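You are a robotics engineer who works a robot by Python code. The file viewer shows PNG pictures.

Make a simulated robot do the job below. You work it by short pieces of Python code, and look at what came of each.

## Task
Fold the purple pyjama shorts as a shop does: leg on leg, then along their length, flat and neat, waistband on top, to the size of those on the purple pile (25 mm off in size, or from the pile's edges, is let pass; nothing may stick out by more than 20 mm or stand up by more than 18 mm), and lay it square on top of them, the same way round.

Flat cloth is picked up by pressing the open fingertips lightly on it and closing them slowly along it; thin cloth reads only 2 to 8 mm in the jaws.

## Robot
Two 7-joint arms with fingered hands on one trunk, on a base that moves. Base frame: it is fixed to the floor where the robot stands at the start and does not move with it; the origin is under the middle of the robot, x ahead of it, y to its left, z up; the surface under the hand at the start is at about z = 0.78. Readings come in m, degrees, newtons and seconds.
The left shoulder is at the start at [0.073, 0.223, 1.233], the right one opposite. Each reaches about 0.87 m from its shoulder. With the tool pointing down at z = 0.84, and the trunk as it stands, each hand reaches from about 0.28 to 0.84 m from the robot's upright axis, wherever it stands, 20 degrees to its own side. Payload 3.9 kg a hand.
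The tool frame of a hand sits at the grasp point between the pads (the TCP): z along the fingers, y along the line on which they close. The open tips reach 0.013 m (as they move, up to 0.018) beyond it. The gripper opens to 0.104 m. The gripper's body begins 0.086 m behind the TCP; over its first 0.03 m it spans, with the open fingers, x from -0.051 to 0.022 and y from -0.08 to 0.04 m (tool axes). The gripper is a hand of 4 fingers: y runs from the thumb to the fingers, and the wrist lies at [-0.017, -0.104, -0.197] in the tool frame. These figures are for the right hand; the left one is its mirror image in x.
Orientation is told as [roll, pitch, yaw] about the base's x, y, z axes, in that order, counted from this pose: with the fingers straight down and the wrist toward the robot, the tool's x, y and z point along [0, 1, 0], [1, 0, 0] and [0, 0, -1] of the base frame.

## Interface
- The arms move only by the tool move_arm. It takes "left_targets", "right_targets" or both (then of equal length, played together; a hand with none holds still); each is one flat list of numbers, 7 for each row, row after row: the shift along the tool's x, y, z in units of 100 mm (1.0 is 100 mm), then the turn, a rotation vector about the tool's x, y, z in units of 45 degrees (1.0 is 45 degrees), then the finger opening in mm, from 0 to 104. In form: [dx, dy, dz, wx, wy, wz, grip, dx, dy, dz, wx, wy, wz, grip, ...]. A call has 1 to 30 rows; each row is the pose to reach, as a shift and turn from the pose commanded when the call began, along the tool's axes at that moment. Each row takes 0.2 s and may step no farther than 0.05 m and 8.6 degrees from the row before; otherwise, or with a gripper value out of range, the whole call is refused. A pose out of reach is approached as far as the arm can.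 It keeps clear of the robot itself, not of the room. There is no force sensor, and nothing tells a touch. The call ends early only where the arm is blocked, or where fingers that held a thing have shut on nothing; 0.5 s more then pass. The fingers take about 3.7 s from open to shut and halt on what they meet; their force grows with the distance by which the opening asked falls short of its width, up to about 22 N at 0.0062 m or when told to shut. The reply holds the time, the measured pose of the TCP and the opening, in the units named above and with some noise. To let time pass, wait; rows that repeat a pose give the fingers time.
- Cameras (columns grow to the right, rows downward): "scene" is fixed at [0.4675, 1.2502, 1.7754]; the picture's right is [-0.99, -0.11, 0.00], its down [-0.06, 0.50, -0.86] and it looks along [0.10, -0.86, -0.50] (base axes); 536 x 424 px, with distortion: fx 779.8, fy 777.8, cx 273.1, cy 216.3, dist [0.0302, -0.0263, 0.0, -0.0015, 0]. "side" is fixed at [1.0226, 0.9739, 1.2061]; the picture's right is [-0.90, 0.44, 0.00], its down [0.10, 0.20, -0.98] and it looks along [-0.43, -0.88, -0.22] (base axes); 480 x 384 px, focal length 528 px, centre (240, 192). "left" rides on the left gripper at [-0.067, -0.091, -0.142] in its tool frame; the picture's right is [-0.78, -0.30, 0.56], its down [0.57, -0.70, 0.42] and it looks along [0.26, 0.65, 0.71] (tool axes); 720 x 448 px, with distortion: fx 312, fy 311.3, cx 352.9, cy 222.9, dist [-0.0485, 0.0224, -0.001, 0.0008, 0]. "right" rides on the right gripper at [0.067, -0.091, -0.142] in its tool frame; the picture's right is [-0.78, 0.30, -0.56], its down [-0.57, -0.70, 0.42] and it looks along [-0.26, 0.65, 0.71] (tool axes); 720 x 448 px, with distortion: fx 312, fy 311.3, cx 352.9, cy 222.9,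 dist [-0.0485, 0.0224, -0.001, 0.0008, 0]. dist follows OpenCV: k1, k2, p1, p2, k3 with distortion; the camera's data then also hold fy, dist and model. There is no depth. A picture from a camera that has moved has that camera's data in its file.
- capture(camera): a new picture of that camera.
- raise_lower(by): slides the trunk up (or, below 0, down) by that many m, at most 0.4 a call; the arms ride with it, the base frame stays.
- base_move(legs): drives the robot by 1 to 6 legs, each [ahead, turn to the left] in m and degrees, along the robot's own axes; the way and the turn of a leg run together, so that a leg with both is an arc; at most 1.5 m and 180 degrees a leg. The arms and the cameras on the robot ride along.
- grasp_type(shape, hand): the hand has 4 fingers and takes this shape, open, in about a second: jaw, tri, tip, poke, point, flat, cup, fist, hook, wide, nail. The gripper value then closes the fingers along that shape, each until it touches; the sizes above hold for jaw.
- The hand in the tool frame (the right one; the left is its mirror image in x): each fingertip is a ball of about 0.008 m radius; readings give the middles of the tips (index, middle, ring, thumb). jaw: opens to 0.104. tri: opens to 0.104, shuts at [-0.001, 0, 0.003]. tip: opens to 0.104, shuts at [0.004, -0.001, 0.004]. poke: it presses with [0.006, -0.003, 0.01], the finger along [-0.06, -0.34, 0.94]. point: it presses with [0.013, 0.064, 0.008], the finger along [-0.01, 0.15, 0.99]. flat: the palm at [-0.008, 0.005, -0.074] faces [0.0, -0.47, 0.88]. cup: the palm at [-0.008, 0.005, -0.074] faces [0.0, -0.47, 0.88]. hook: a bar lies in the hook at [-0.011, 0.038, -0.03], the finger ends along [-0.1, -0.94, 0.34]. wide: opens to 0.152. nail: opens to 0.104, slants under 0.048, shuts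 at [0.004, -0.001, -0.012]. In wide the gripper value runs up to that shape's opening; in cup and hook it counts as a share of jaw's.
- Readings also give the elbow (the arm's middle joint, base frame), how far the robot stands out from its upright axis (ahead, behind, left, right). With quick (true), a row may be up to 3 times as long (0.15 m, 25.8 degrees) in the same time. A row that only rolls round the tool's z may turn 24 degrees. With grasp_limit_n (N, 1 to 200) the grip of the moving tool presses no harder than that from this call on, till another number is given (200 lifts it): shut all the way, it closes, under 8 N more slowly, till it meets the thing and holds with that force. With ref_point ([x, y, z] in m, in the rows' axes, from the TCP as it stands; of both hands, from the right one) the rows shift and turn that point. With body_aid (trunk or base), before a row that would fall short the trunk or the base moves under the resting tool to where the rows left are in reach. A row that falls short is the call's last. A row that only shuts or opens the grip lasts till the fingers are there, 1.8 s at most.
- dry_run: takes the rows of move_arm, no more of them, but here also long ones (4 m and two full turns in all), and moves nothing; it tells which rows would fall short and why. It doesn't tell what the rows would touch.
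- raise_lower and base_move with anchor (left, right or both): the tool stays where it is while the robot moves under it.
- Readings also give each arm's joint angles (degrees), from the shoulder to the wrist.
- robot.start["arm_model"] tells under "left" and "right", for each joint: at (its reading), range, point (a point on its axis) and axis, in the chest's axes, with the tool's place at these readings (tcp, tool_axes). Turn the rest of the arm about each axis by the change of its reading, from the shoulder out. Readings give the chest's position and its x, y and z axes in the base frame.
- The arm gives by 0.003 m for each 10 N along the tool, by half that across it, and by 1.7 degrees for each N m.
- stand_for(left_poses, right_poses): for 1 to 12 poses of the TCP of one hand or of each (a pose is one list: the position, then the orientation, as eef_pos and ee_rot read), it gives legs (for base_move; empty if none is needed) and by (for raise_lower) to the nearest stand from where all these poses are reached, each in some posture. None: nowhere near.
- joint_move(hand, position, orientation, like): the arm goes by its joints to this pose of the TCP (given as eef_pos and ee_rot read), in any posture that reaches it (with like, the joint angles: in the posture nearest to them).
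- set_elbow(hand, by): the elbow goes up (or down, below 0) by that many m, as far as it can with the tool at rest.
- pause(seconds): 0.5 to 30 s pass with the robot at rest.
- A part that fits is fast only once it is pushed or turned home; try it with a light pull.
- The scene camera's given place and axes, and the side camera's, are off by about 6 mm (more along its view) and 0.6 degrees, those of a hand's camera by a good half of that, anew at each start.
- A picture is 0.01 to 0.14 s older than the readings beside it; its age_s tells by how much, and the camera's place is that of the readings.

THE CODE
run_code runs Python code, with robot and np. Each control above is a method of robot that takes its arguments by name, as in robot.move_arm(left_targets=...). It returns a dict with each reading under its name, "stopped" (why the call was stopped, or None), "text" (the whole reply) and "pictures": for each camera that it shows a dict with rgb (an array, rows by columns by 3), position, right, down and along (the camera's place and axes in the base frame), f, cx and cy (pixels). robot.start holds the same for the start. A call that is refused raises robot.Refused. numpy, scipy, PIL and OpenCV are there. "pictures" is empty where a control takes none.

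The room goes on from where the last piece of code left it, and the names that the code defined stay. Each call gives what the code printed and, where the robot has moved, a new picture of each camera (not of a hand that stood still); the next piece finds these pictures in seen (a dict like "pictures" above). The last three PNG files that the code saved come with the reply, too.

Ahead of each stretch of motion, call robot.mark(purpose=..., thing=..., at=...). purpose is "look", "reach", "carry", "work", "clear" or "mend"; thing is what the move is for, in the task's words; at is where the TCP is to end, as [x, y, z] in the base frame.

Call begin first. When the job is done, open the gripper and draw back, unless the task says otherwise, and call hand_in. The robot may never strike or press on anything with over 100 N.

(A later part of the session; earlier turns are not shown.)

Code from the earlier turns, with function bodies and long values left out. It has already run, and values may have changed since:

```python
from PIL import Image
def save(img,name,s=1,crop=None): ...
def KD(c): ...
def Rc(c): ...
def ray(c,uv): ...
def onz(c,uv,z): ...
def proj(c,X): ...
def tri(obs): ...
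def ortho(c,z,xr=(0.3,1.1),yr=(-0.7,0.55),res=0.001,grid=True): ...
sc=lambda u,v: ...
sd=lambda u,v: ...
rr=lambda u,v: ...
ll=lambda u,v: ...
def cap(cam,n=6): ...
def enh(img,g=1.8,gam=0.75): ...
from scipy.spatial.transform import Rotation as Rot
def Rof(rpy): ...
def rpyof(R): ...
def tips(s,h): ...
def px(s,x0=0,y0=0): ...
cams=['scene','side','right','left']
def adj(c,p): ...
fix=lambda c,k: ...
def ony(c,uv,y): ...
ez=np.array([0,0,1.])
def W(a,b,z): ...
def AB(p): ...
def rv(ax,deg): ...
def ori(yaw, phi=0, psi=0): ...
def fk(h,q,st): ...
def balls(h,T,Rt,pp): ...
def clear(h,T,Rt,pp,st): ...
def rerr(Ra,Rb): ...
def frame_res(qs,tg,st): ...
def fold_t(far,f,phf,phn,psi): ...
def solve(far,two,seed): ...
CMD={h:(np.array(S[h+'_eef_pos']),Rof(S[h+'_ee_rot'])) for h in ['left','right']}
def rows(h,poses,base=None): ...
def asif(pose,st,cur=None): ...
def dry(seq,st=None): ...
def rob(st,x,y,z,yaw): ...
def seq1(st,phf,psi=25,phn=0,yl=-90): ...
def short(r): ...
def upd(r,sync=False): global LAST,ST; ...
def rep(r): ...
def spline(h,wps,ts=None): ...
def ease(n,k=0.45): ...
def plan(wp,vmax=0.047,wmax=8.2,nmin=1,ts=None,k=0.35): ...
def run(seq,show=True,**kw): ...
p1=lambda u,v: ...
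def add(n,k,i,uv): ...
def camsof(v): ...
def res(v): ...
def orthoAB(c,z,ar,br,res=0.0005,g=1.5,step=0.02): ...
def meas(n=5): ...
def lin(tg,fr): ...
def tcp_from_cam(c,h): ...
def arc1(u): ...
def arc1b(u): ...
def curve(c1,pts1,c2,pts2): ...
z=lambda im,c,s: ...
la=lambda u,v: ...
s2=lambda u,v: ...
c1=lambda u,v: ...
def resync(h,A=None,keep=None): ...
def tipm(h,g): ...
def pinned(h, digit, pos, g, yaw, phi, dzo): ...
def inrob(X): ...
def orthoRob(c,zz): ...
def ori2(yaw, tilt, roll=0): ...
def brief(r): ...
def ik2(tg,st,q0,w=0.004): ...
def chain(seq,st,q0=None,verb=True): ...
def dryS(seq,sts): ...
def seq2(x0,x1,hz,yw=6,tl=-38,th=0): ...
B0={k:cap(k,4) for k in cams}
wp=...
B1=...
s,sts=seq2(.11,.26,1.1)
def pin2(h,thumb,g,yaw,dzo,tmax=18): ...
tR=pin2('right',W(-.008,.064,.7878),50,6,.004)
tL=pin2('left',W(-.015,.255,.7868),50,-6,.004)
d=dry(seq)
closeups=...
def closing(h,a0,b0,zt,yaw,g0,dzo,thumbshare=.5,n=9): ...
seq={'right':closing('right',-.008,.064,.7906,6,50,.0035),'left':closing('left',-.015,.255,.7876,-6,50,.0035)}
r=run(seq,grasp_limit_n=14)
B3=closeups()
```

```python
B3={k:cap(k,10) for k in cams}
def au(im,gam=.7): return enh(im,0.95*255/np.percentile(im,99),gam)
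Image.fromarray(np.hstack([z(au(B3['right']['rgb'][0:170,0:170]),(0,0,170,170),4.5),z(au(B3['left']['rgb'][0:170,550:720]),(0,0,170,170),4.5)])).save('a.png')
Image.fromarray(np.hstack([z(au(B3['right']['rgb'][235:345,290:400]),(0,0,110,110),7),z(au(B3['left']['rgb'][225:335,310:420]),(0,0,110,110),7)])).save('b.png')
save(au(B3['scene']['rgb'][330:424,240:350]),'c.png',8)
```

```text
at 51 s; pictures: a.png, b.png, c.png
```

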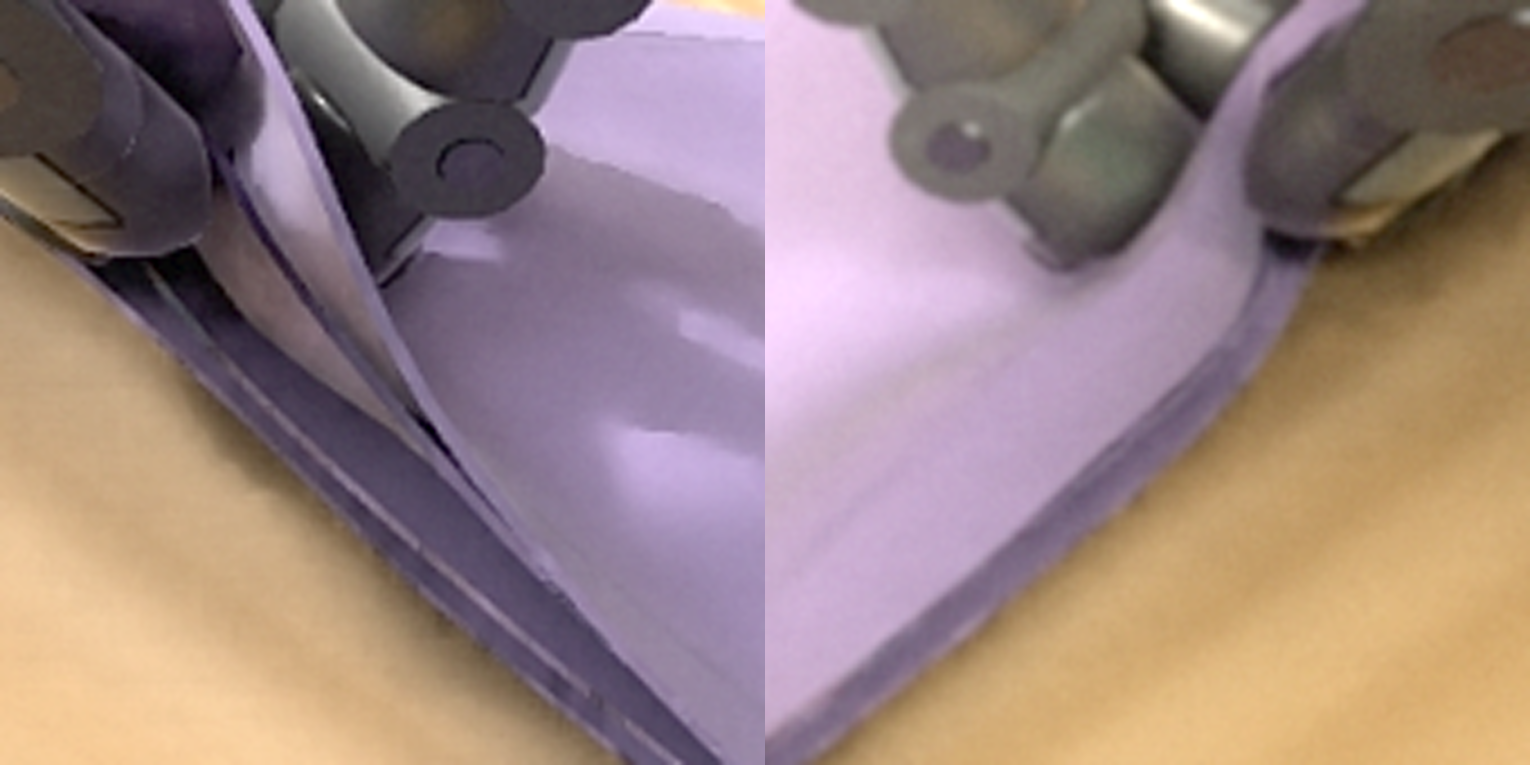

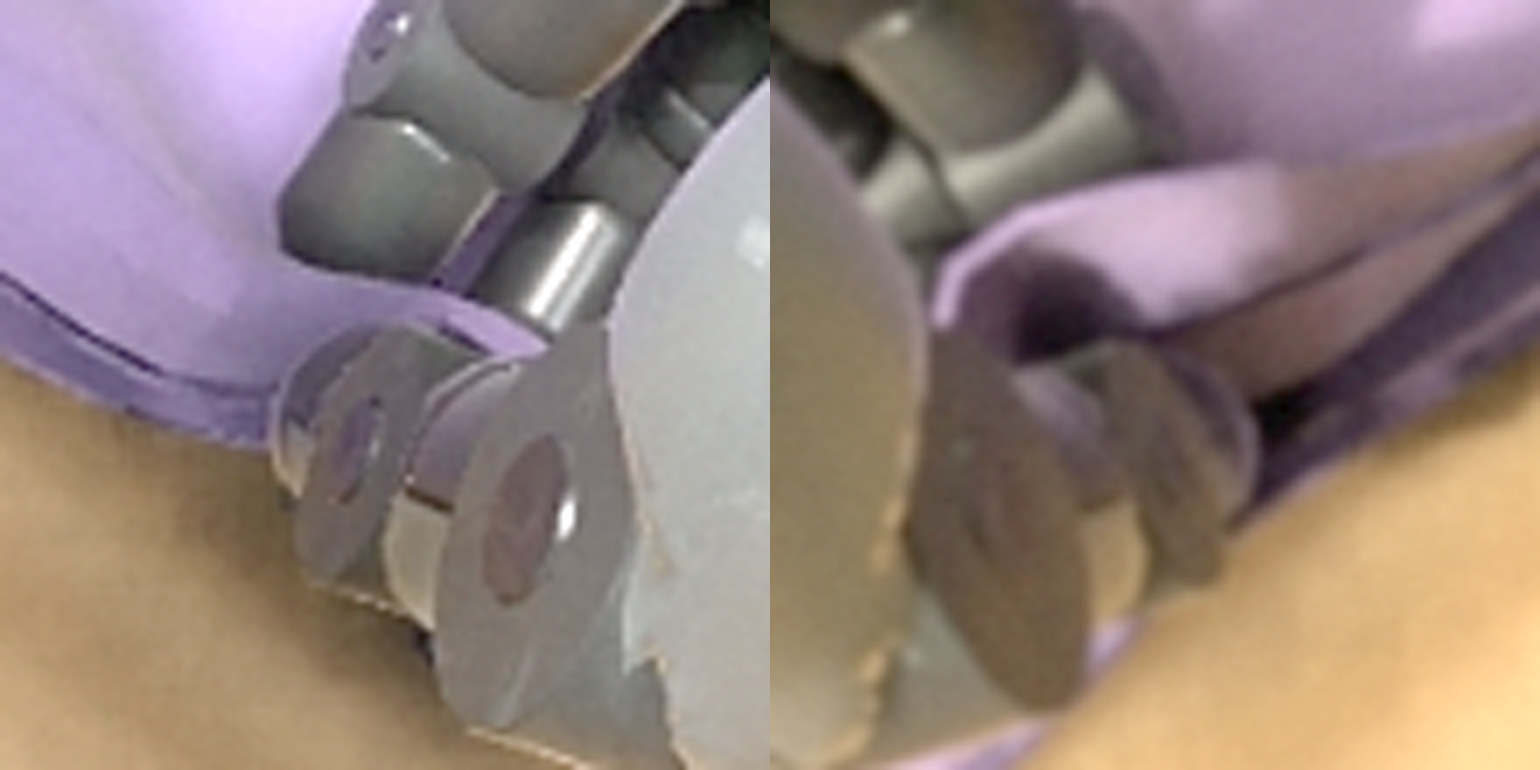

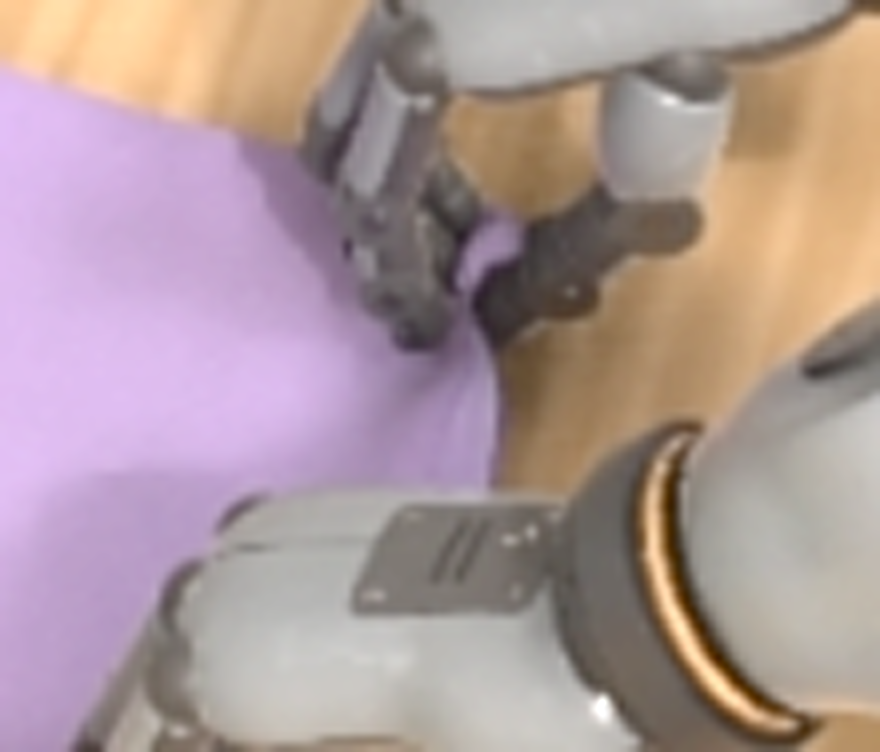

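```python
def pinF(h,fa,fb,zt,g,yaw,dzo):
    # the fingers' middle stays at (fa,fb); the thumb's ball at height zt
    p,R,_=pin2(h,W(0,0,zt),g,yaw,dzo,14);T=tipm(h,g)
    f=p+R@((T[1]+T[2])/2);d=W(fa,fb,0)-f;d[2]=0
    return (p+d,R,g)
G={'right':dict(fa=.057,fb=.071,z=.7928,yaw=6),'left':dict(fa=.052,fb=.249,z=.7889,yaw=-6)}
seq={}
for h,g in G.items():
    e1=pinF(h,g['fa'],g['fb'],g['z']+.003,52,g['yaw'],.005)
    e2=pinF(h,g['fa'],g['fb'],g['z']-.0035,52,g['yaw'],.001)
    a=lin({h:e1},ease(9,.2))[h]
    a=[(p+ez*.004*np.sin(np.pi*(i+1)/9),R,gg) for i,(p,R,gg) in enumerate(a)]
    w=rerr(e2[1],e1[1]);a+=[e1]+[(e1[0]+(e2[0]-e1[0])*f,Rot.from_rotvec(w*f).as_matrix()@e1[1],52) for f in(.4,.8,1)]
    seq[h]=a
print(brief(dry(seq)))
robot.mark(purpose='mend',thing='hems of the purple pyjama shorts',at=seq['right'][-1][0].tolist())
r=run(seq);print([AB(x) for x in tips(r,'right')],[AB(x) for x in tips(r,'left')]);print(r['left_fingertips'],r['right_fingertips'])
def cross(A,name='b.png'):
    Image.fromarray(np.hstack([z(au(A['right']['rgb'][0:170,0:190]),(0,0,190,170),4),z(au(A['left']['rgb'][0:170,530:720]),(0,0,190,170),4)])).save(name)
B4=closeups(6);cross(B4);save(enh(B4['side']['rgb'],1.4),'c.png',7,(200,250,370,370))
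```

```text
ok
t 54.2 stopped None ST [ 0.107 -0.     0.011  1.101] [0.54, 0.24, 0.58, 0.32]
left [0.5747 0.291  0.7934] ab [0.0185 0.2517 0.7934] err mm [0.5 0.1 4.6] deg [-0.1 -0.4  0.1] gap 0.0518 elb [0.2178, 0.5068, 1.1551] [24.2, 103.6, -61.3, 135.0, 23.3, -28.4, 72.6]
right [0.555 0.109 0.797] ab [0.0232 0.0687 0.797 ] err mm [0.3 0.2 4.3] deg [-0.1 -0.8  0.3] gap 0.0515 elb [0.479, -0.2469, 1.0481] [75.6, 24.4, -93.3, 115.7, 32.5, -91.7, 115.0]
{"left joints allow a turn about the tool's z of": [10.0, -50.0], "right joints allow a turn about the tool's z of": [70.0, -90.0]}
[array([0.0552, 0.0827, 0.795 ]), array([0.0583, 0.0612, 0.7943]), array([0.0608, 0.041 , 0.7988]), array([-0.0109,  0.0649,  0.792 ])] [array([0.0502, 0.2388, 0.7906]), array([0.052 , 0.2591, 0.7915]), array([0.055 , 0.2806, 0.794 ]), array([-0.016 ,  0.255 ,  0.7887])]
[[-0.0096, 0.0327, 0.0043], [0.0108, 0.0325, 0.0035], [0.0325, 0.0334, 0.0011], [-0.0003, -0.0348, 0.0031]] [[0.0104, 0.0331, 0.0037], [-0.0113, 0.0338, 0.0046], [-0.0317, 0.0344, 0.0002], [0.0, -0.0346, 0.0031]]
at 54 s; pictures: scene, right, left, side, a.png, b.png, c.png
```

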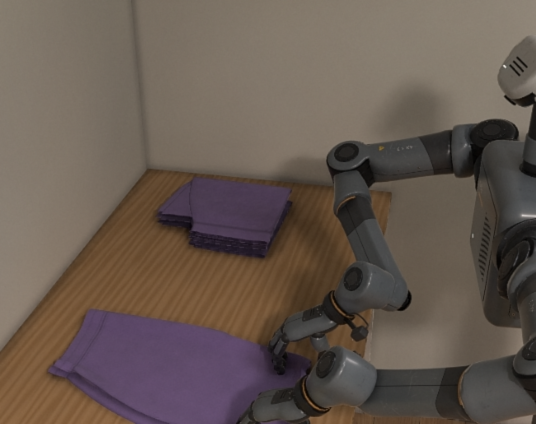

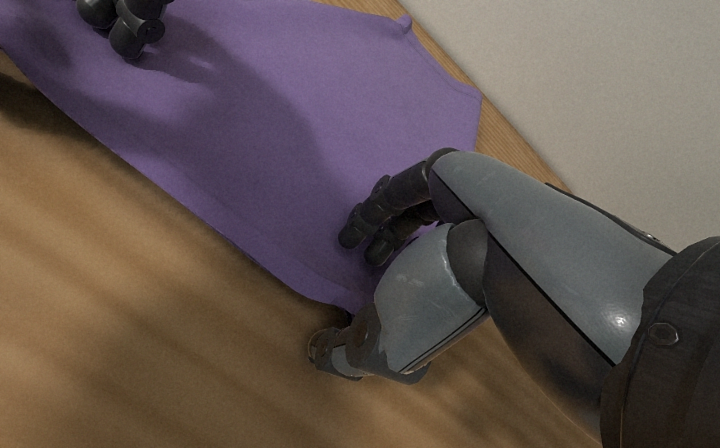

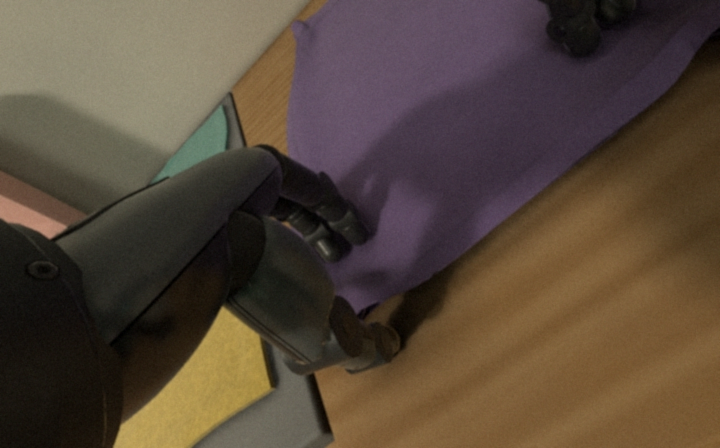

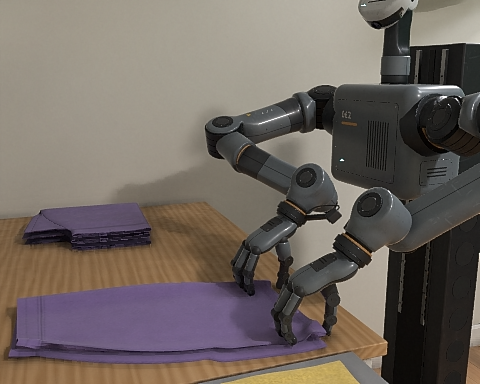

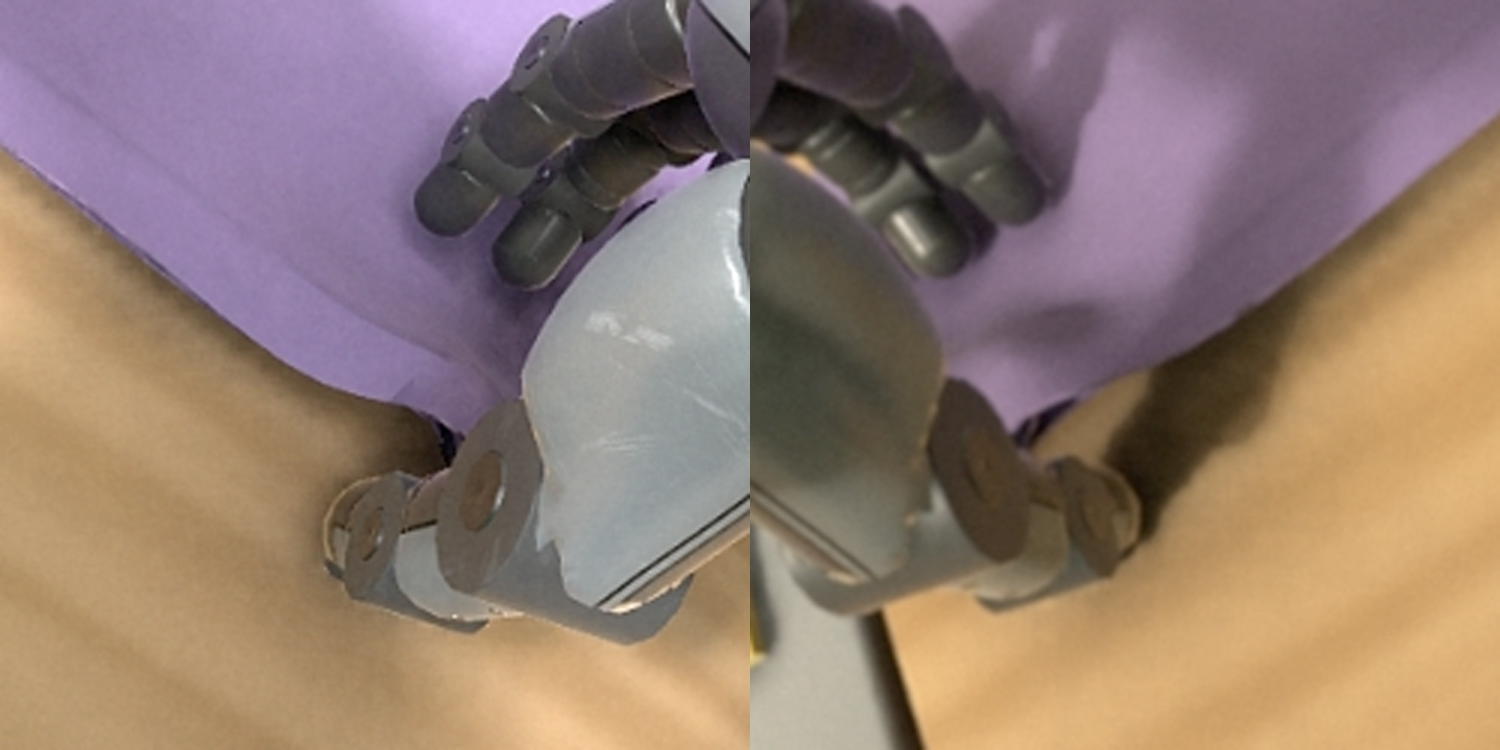

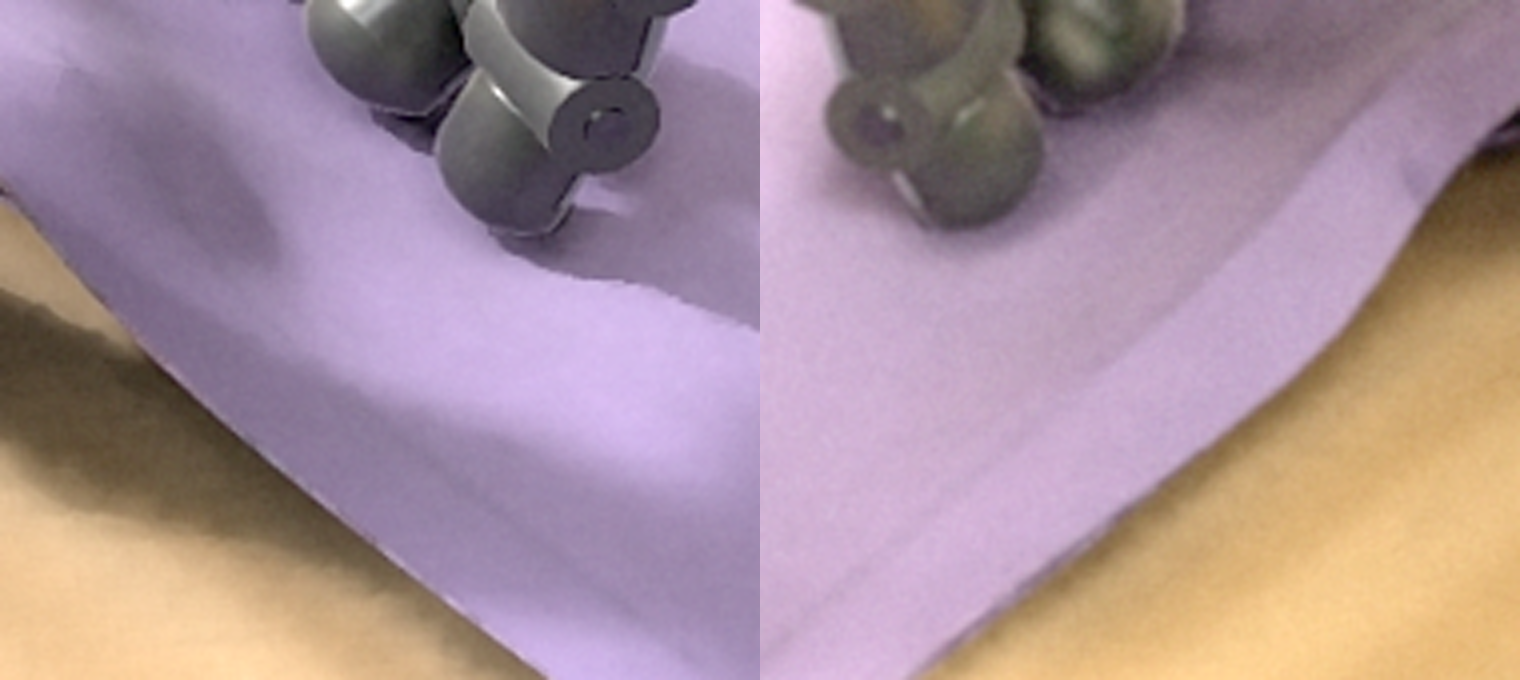

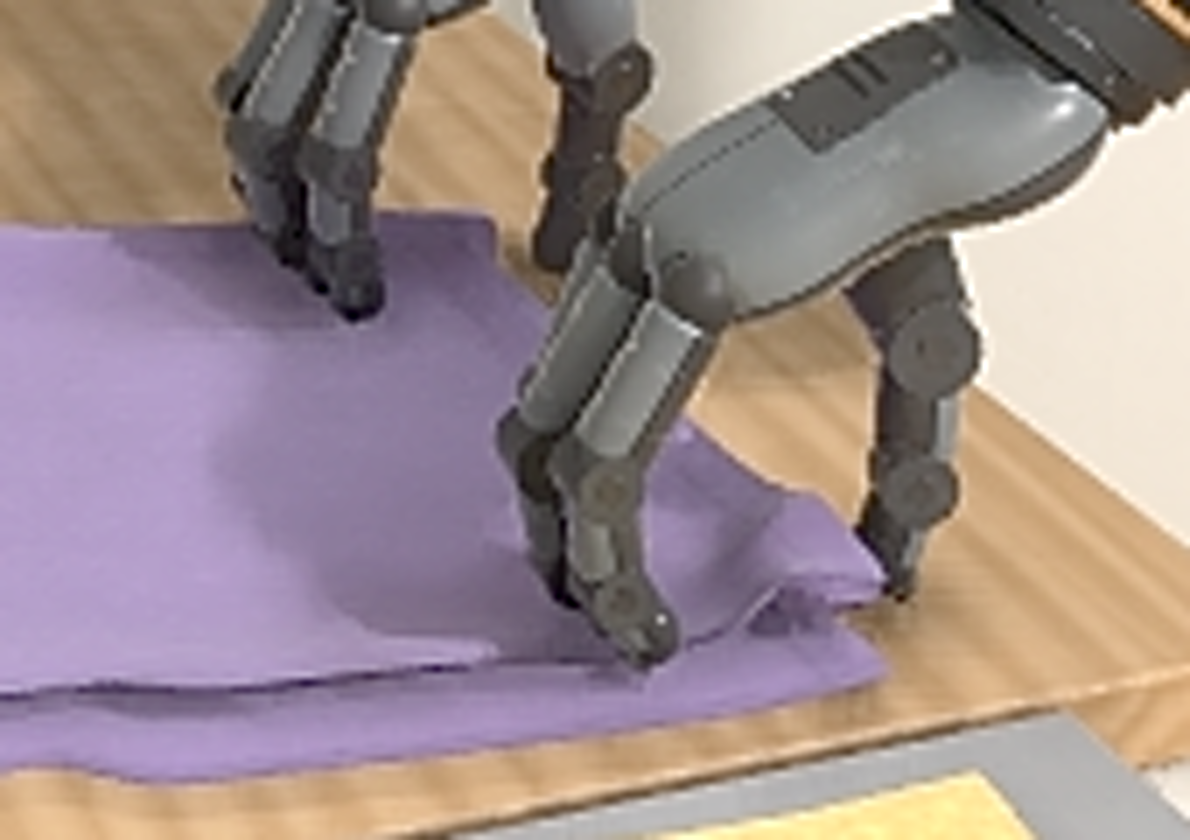

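```python
seq={}
for h,g in G.items():
    fa=g['fa']+.012;fb=g['fb']+(.001 if h=='right' else -.001)
    a=[pinF(h,g['fa'],g['fb'],g['z']+.001,52,g['yaw'],.004),pinF(h,g['fa']+.006,fb,g['z']+.002,58,g['yaw'],.005),pinF(h,fa,fb,g['z']+.002,64,g['yaw'],.005),pinF(h,fa,fb,g['z']+.001,64,g['yaw'],.004)]
    a+=[pinF(h,fa,fb,g['z']-.002,64,g['yaw'],.002),pinF(h,fa,fb,g['z']-.0035,64,g['yaw'],.002)]
    for gg in list(np.linspace(64,12,12)[1:])+[6,0,0,0]:
        p,R,_=pinF(h,fa,fb,g['z']-.0035,max(gg,7),g['yaw'],.0005+.0015*gg/64);a.append((p,R,gg))
    seq[h]=a
print(brief(dry(seq)))
robot.mark(purpose='mend',thing='hems of the purple pyjama shorts',at=seq['right'][-1][0].tolist())
r=run(seq,grasp_limit_n=200);print(r['left_fingertips'],r['right_fingertips'])
B5=closeups(6);cross(B5);save(enh(B5['side']['rgb'],1.4),'c.png',7,(200,250,370,370))
```

```text
ok
t 58.9 stopped None ST [ 0.106 -0.     0.011  1.101] [0.56, 0.24, 0.58, 0.31]
left [0.6073 0.2821 0.7939] ab [0.052  0.2472 0.7939] err mm [-0.3 -0.9  5.4] deg [-0.2 -0.3 -0. ] gap 0.0101 elb [0.2331, 0.509, 1.126] [25.5, 97.1, -60.1, 130.5, 21.9, -30.2, 71.6]
right [0.5879 0.1086 0.797 ] ab [0.0559 0.0727 0.797 ] err mm [-1.1  1.1  4.6] deg [-0.  -0.5  0.4] gap 0.013 elb [0.48, -0.246, 1.052] [76.5, 24.5, -94.1, 111.4, 30.3, -88.8, 113.1]
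{"left joints allow a turn about the tool's z of": [20.0, -40.0], "right joints allow a turn about the tool's z of": [70.0, -90.0]}
[[-0.0082, 0.0136, 0.0038], [0.011, 0.0127, 0.0031], [0.0296, 0.0094, 0.0001], [-0.0008, -0.0042, 0.0]] [[0.0081, 0.0135, 0.0036], [-0.0111, 0.0161, 0.0031], [-0.0302, 0.0119, 0.0004], [0.0005, -0.0033, -0.0014]]
at 59 s; pictures: scene, right, left, side, a.png, b.png, c.png
```

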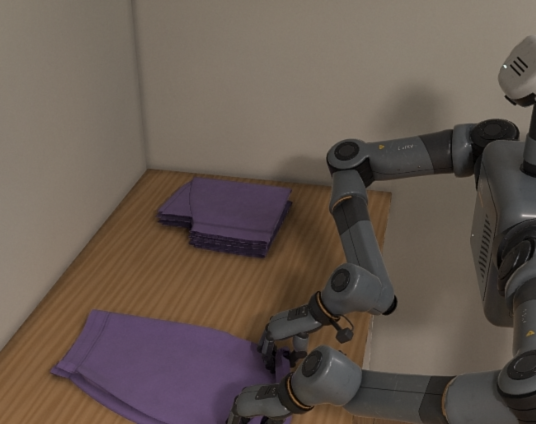

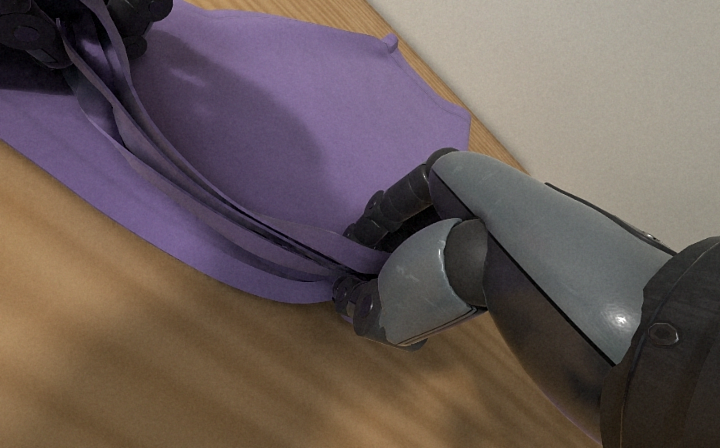

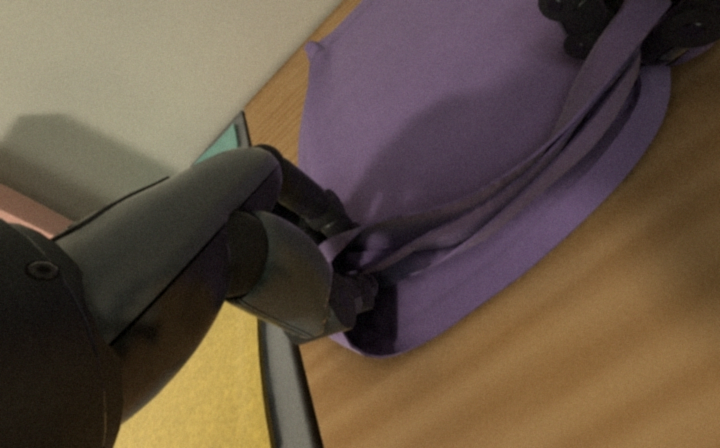

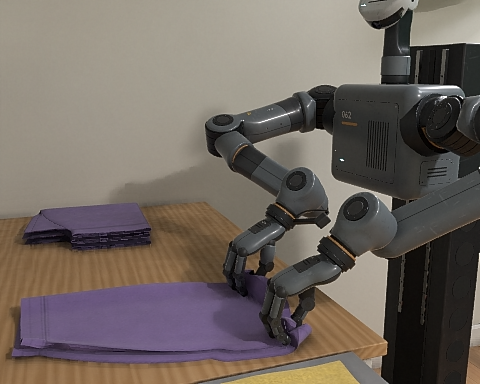

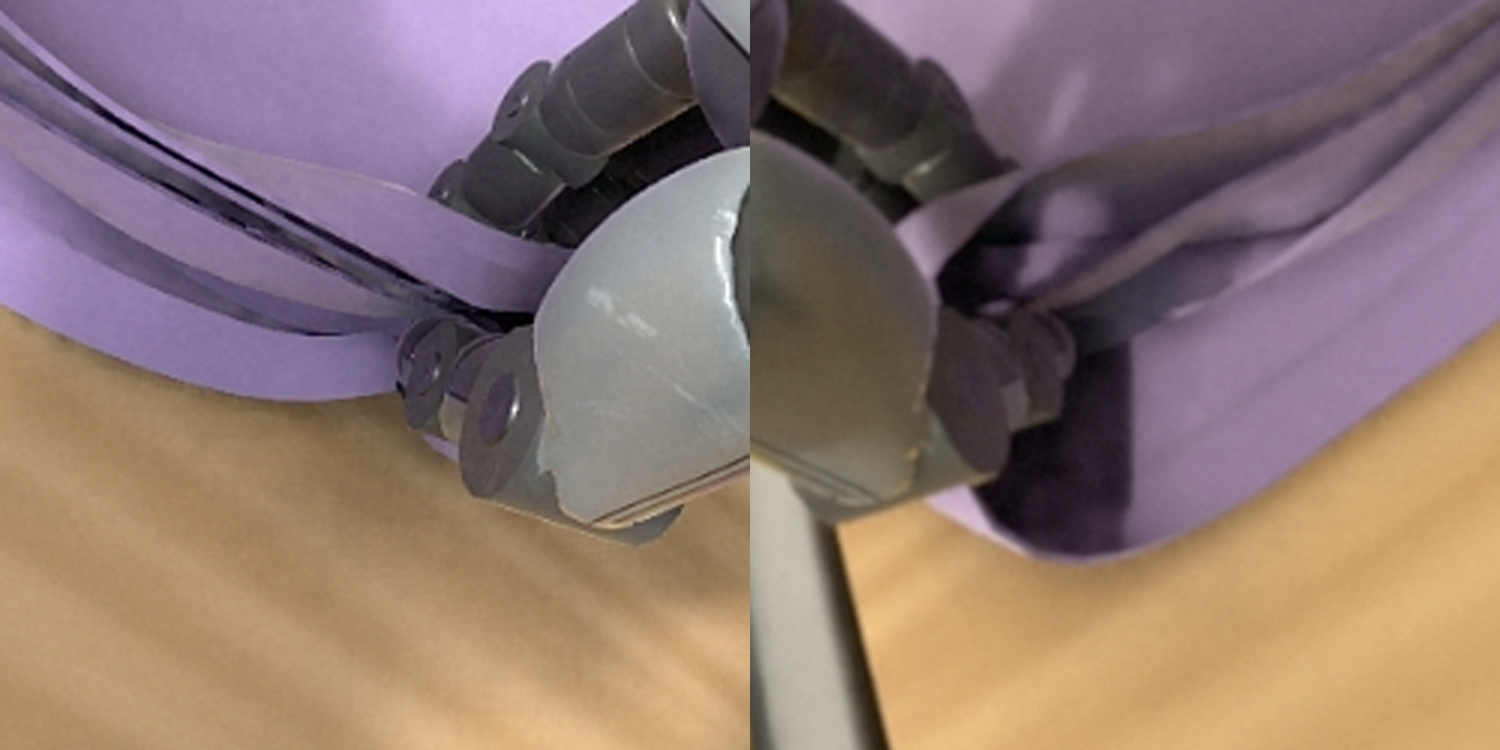

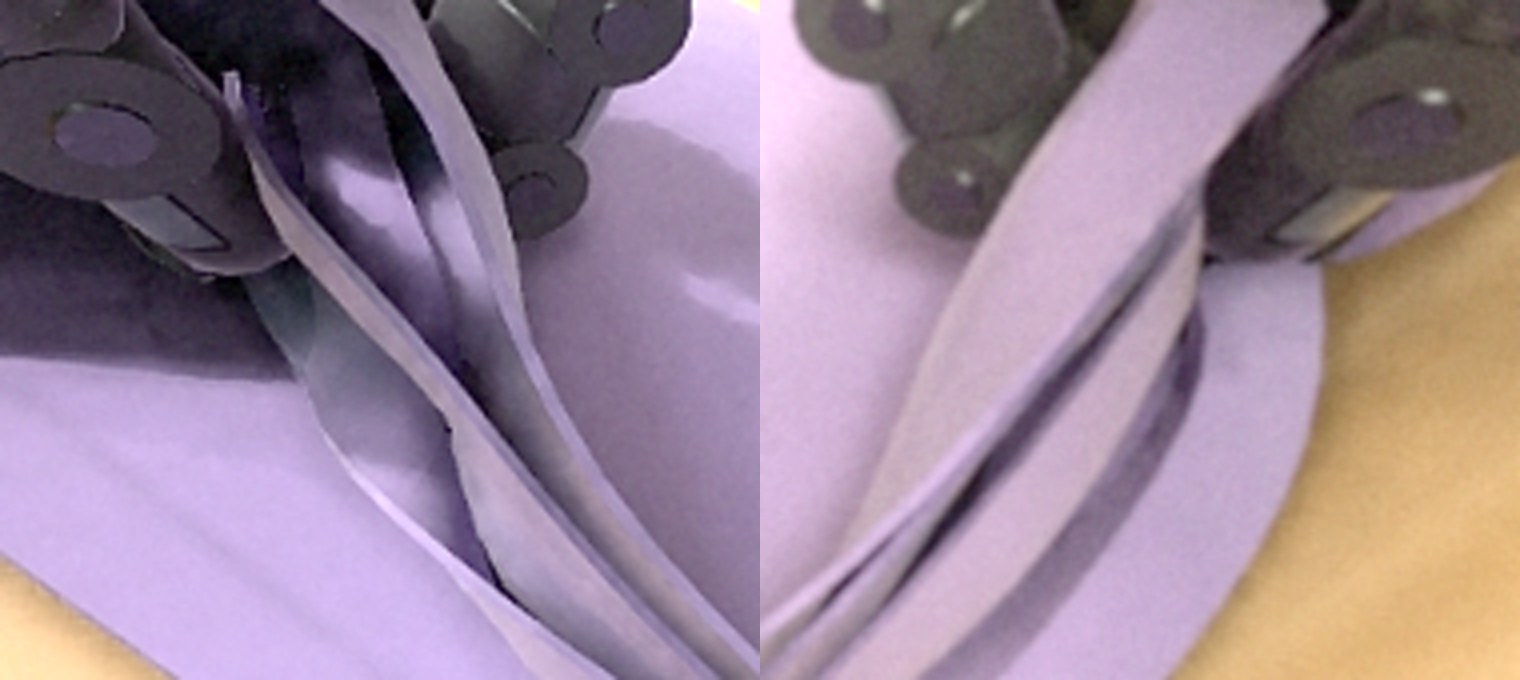

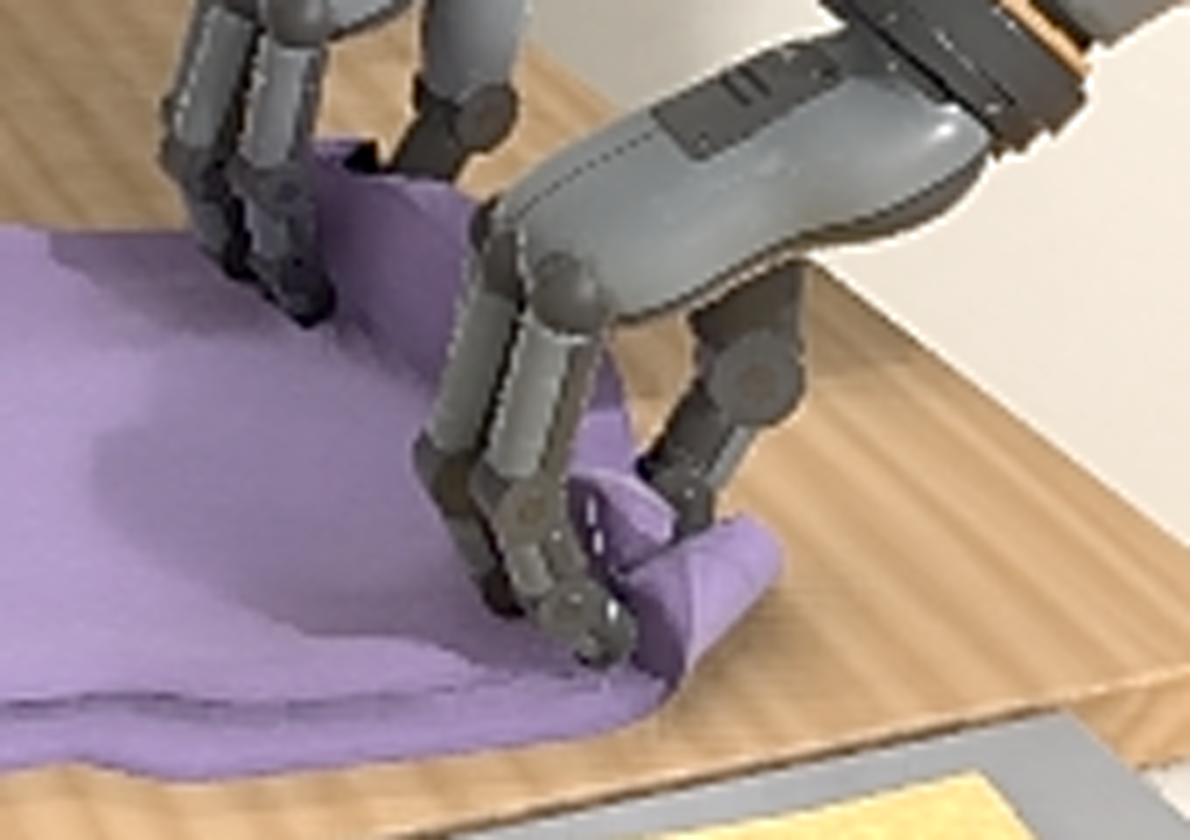

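```python
wp={h:[(W(.062,b,.84),ori2(sg*6,4),0),(W(.115,b-.01,.905),ori2(sg*6,-6),0)] for h,b,sg in(('right',.072,1),('left',.249,-1))}
seq=plan(wp,nmin=9);print(brief(dry(seq)))
robot.mark(purpose='work',thing='purple pyjama shorts: fold along their length',at=wp['right'][-1][0].tolist())
r=run(seq)
B6=closeups(4);cross(B6);save(enh(B6['side']['rgb'],1.4),'c.png',4,(0,180,360,384))
```

```text
ok
t 61.3 stopped None ST [0.109 0.    0.    1.101] [0.62, 0.24, 0.57, 0.32]
left [0.6693 0.266  0.9052] ab [0.1156 0.2396 0.9052] err mm [0.6 0.5 0.2] deg [-0.2 -0.1  0.2] gap 0.0058 elb [0.2941, 0.4931, 1.1339] [51.8, 89.1, -54.1, 123.0, 72.7, -56.9, 40.5]
right [0.6452 0.0902 0.9064] ab [0.1151 0.0621 0.9064] err mm [0.2 0.1 1.4] deg [-0.1 -0.3  0.1] gap 0.0115 elb [0.484, -0.2701, 1.1063] [83.2, 32.0, -76.4, 107.2, 55.3, -87.7, 94.8]
{"left joints allow a turn about the tool's z of": [190.0, -40.0], "right joints allow a turn about the tool's z of": [60.0, -160.0]}
at 62 s; pictures: scene, right, left, side, a.png, b.png, c.png
```

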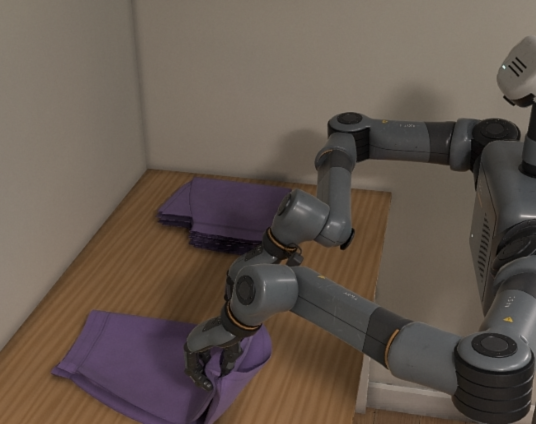

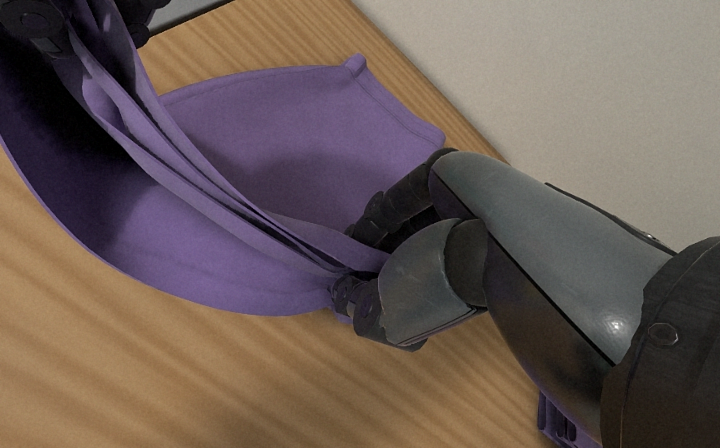

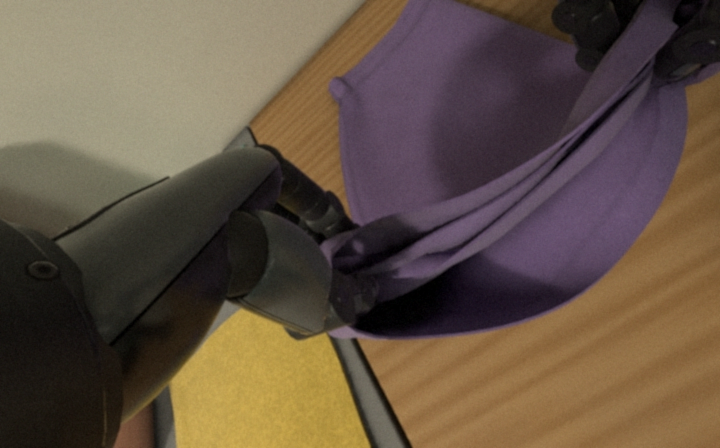

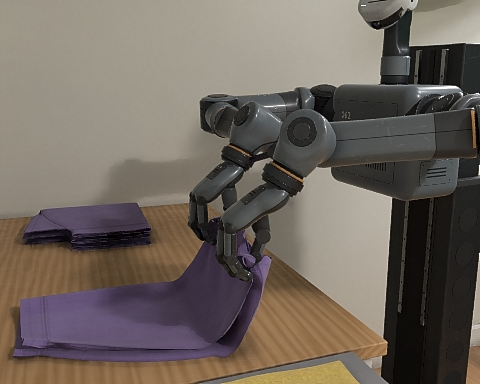

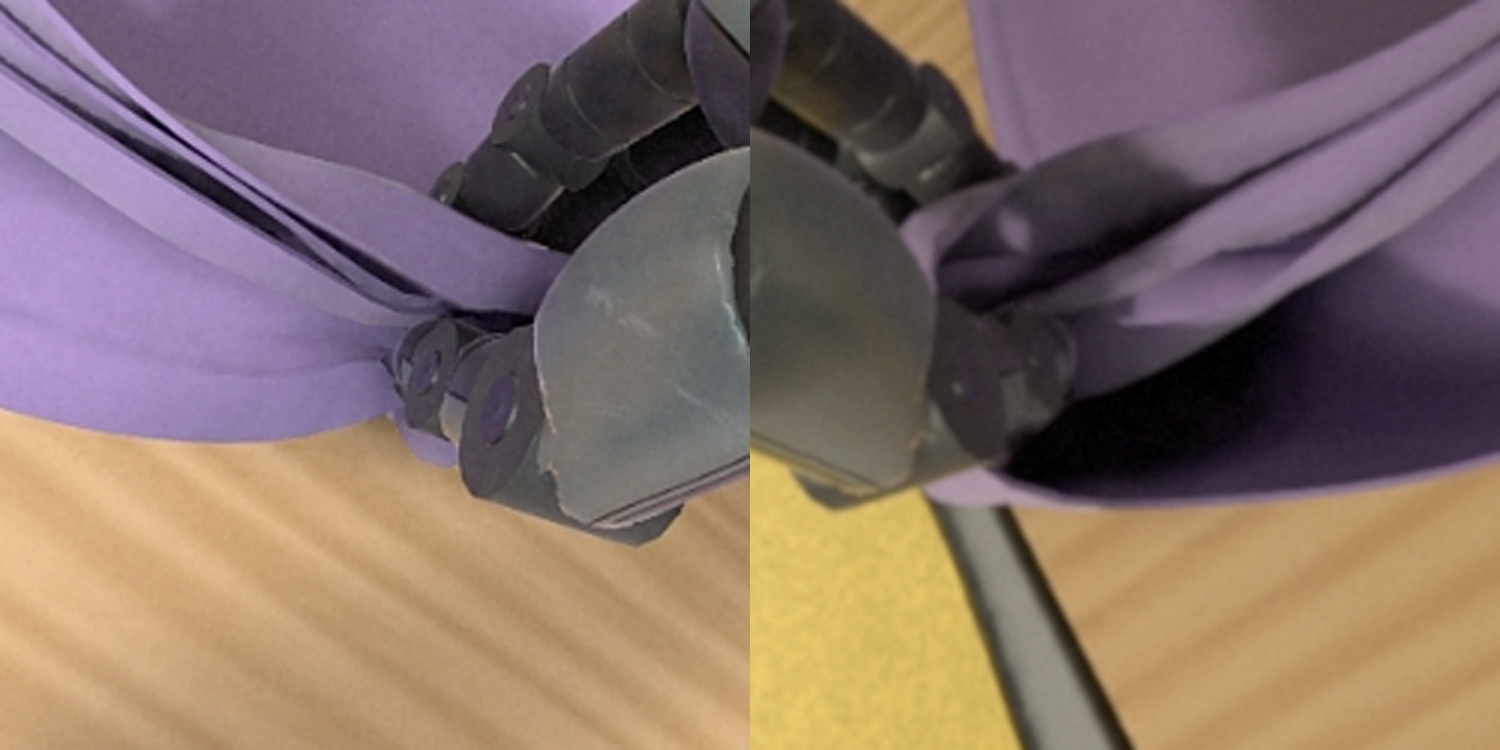

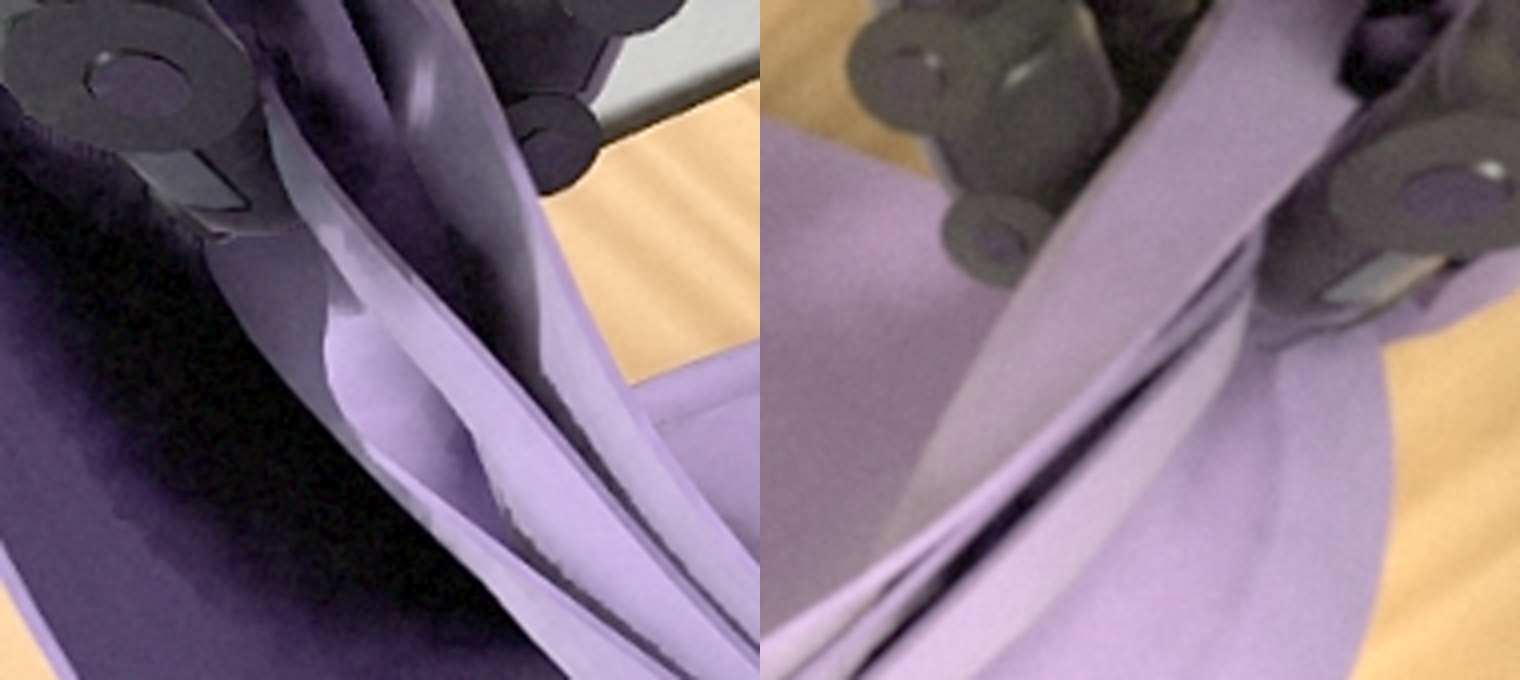

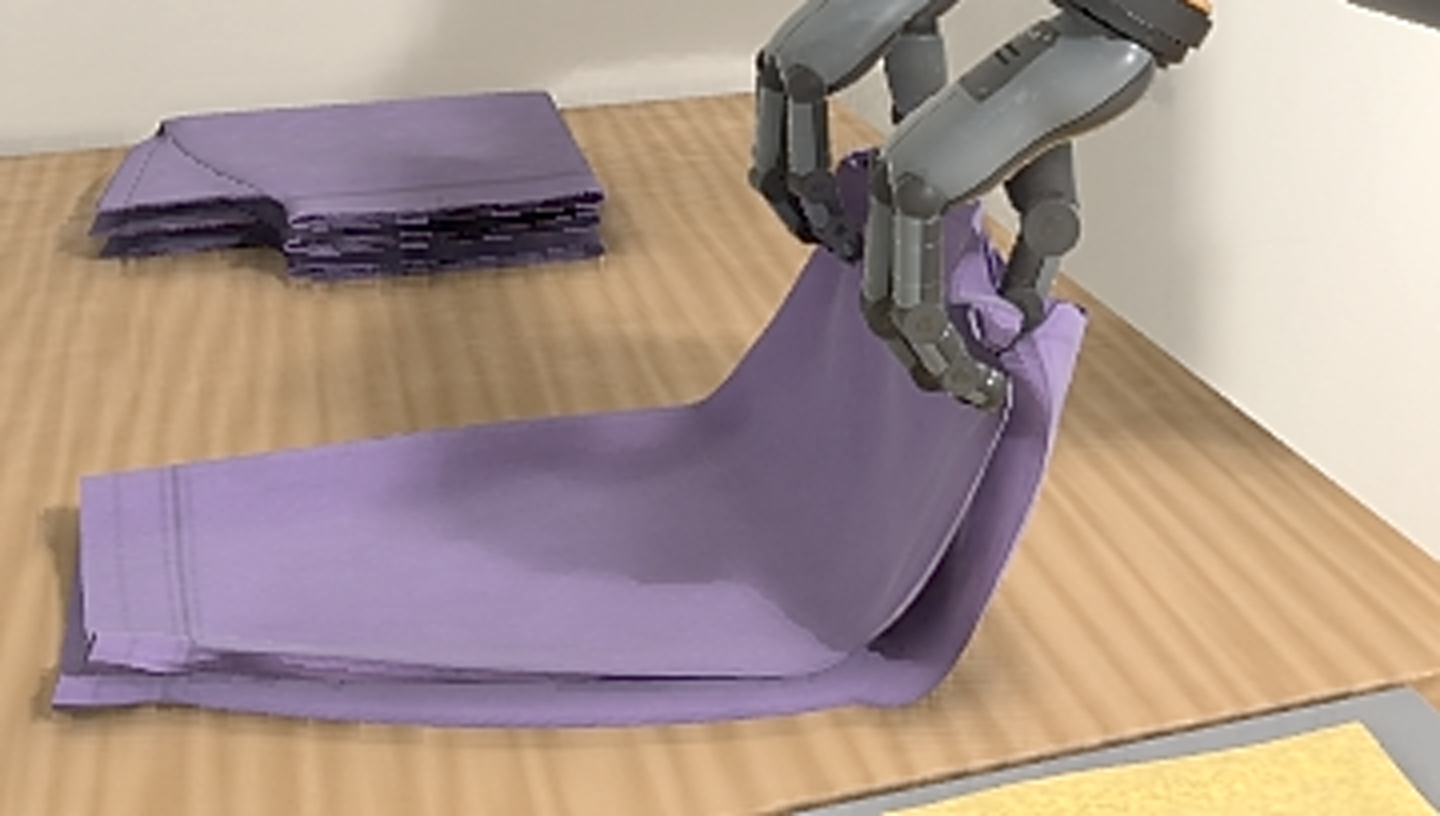

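```python
robot.mark(purpose='work',thing='purple pyjama shorts: fold along their length',at=(CMD['right'][0]+[.15,0,0]).tolist())
r=robot.base_move(legs=[[0.15,0]]);upd(r,True);rep(r)
B7={k:cap(k,5) for k in cams}
for h in CMD: resync(h,B7)
save(enh(B7['side']['rgb'],1.4),'a.png',4,(0,180,360,384))
ims=[orthoAB(fix(B7[k],k),.788,(.05,.54),(-.08,.36),.0009,step=.05) for k in ['scene','left','right']]
Image.fromarray(np.hstack(ims)).save('b.png')
```

```text
t 63.3 stopped None ST [ 0.258  0.    -0.069  1.101] [0.62, 0.24, 0.57, 0.32]
left [0.818  0.2657 0.9043] ab [0.263  0.2591 0.9043] err mm [0. 0. 0.] deg [0. 0. 0.] gap 0.0058 elb [0.442, 0.4931, 1.134] [51.7, 89.2, -54.2, 123.1, 72.5, -56.8, 40.6]
right [0.7941 0.09   0.9055] ab [0.2627 0.0818 0.9055] err mm [0. 0. 0.] deg [0. 0. 0.] gap 0.0115 elb [0.6319, -0.27, 1.1049] [83.2, 31.9, -76.5, 107.1, 55.2, -87.7, 94.8]
at 63 s; pictures: scene, right, left, side, a.png, b.png
```

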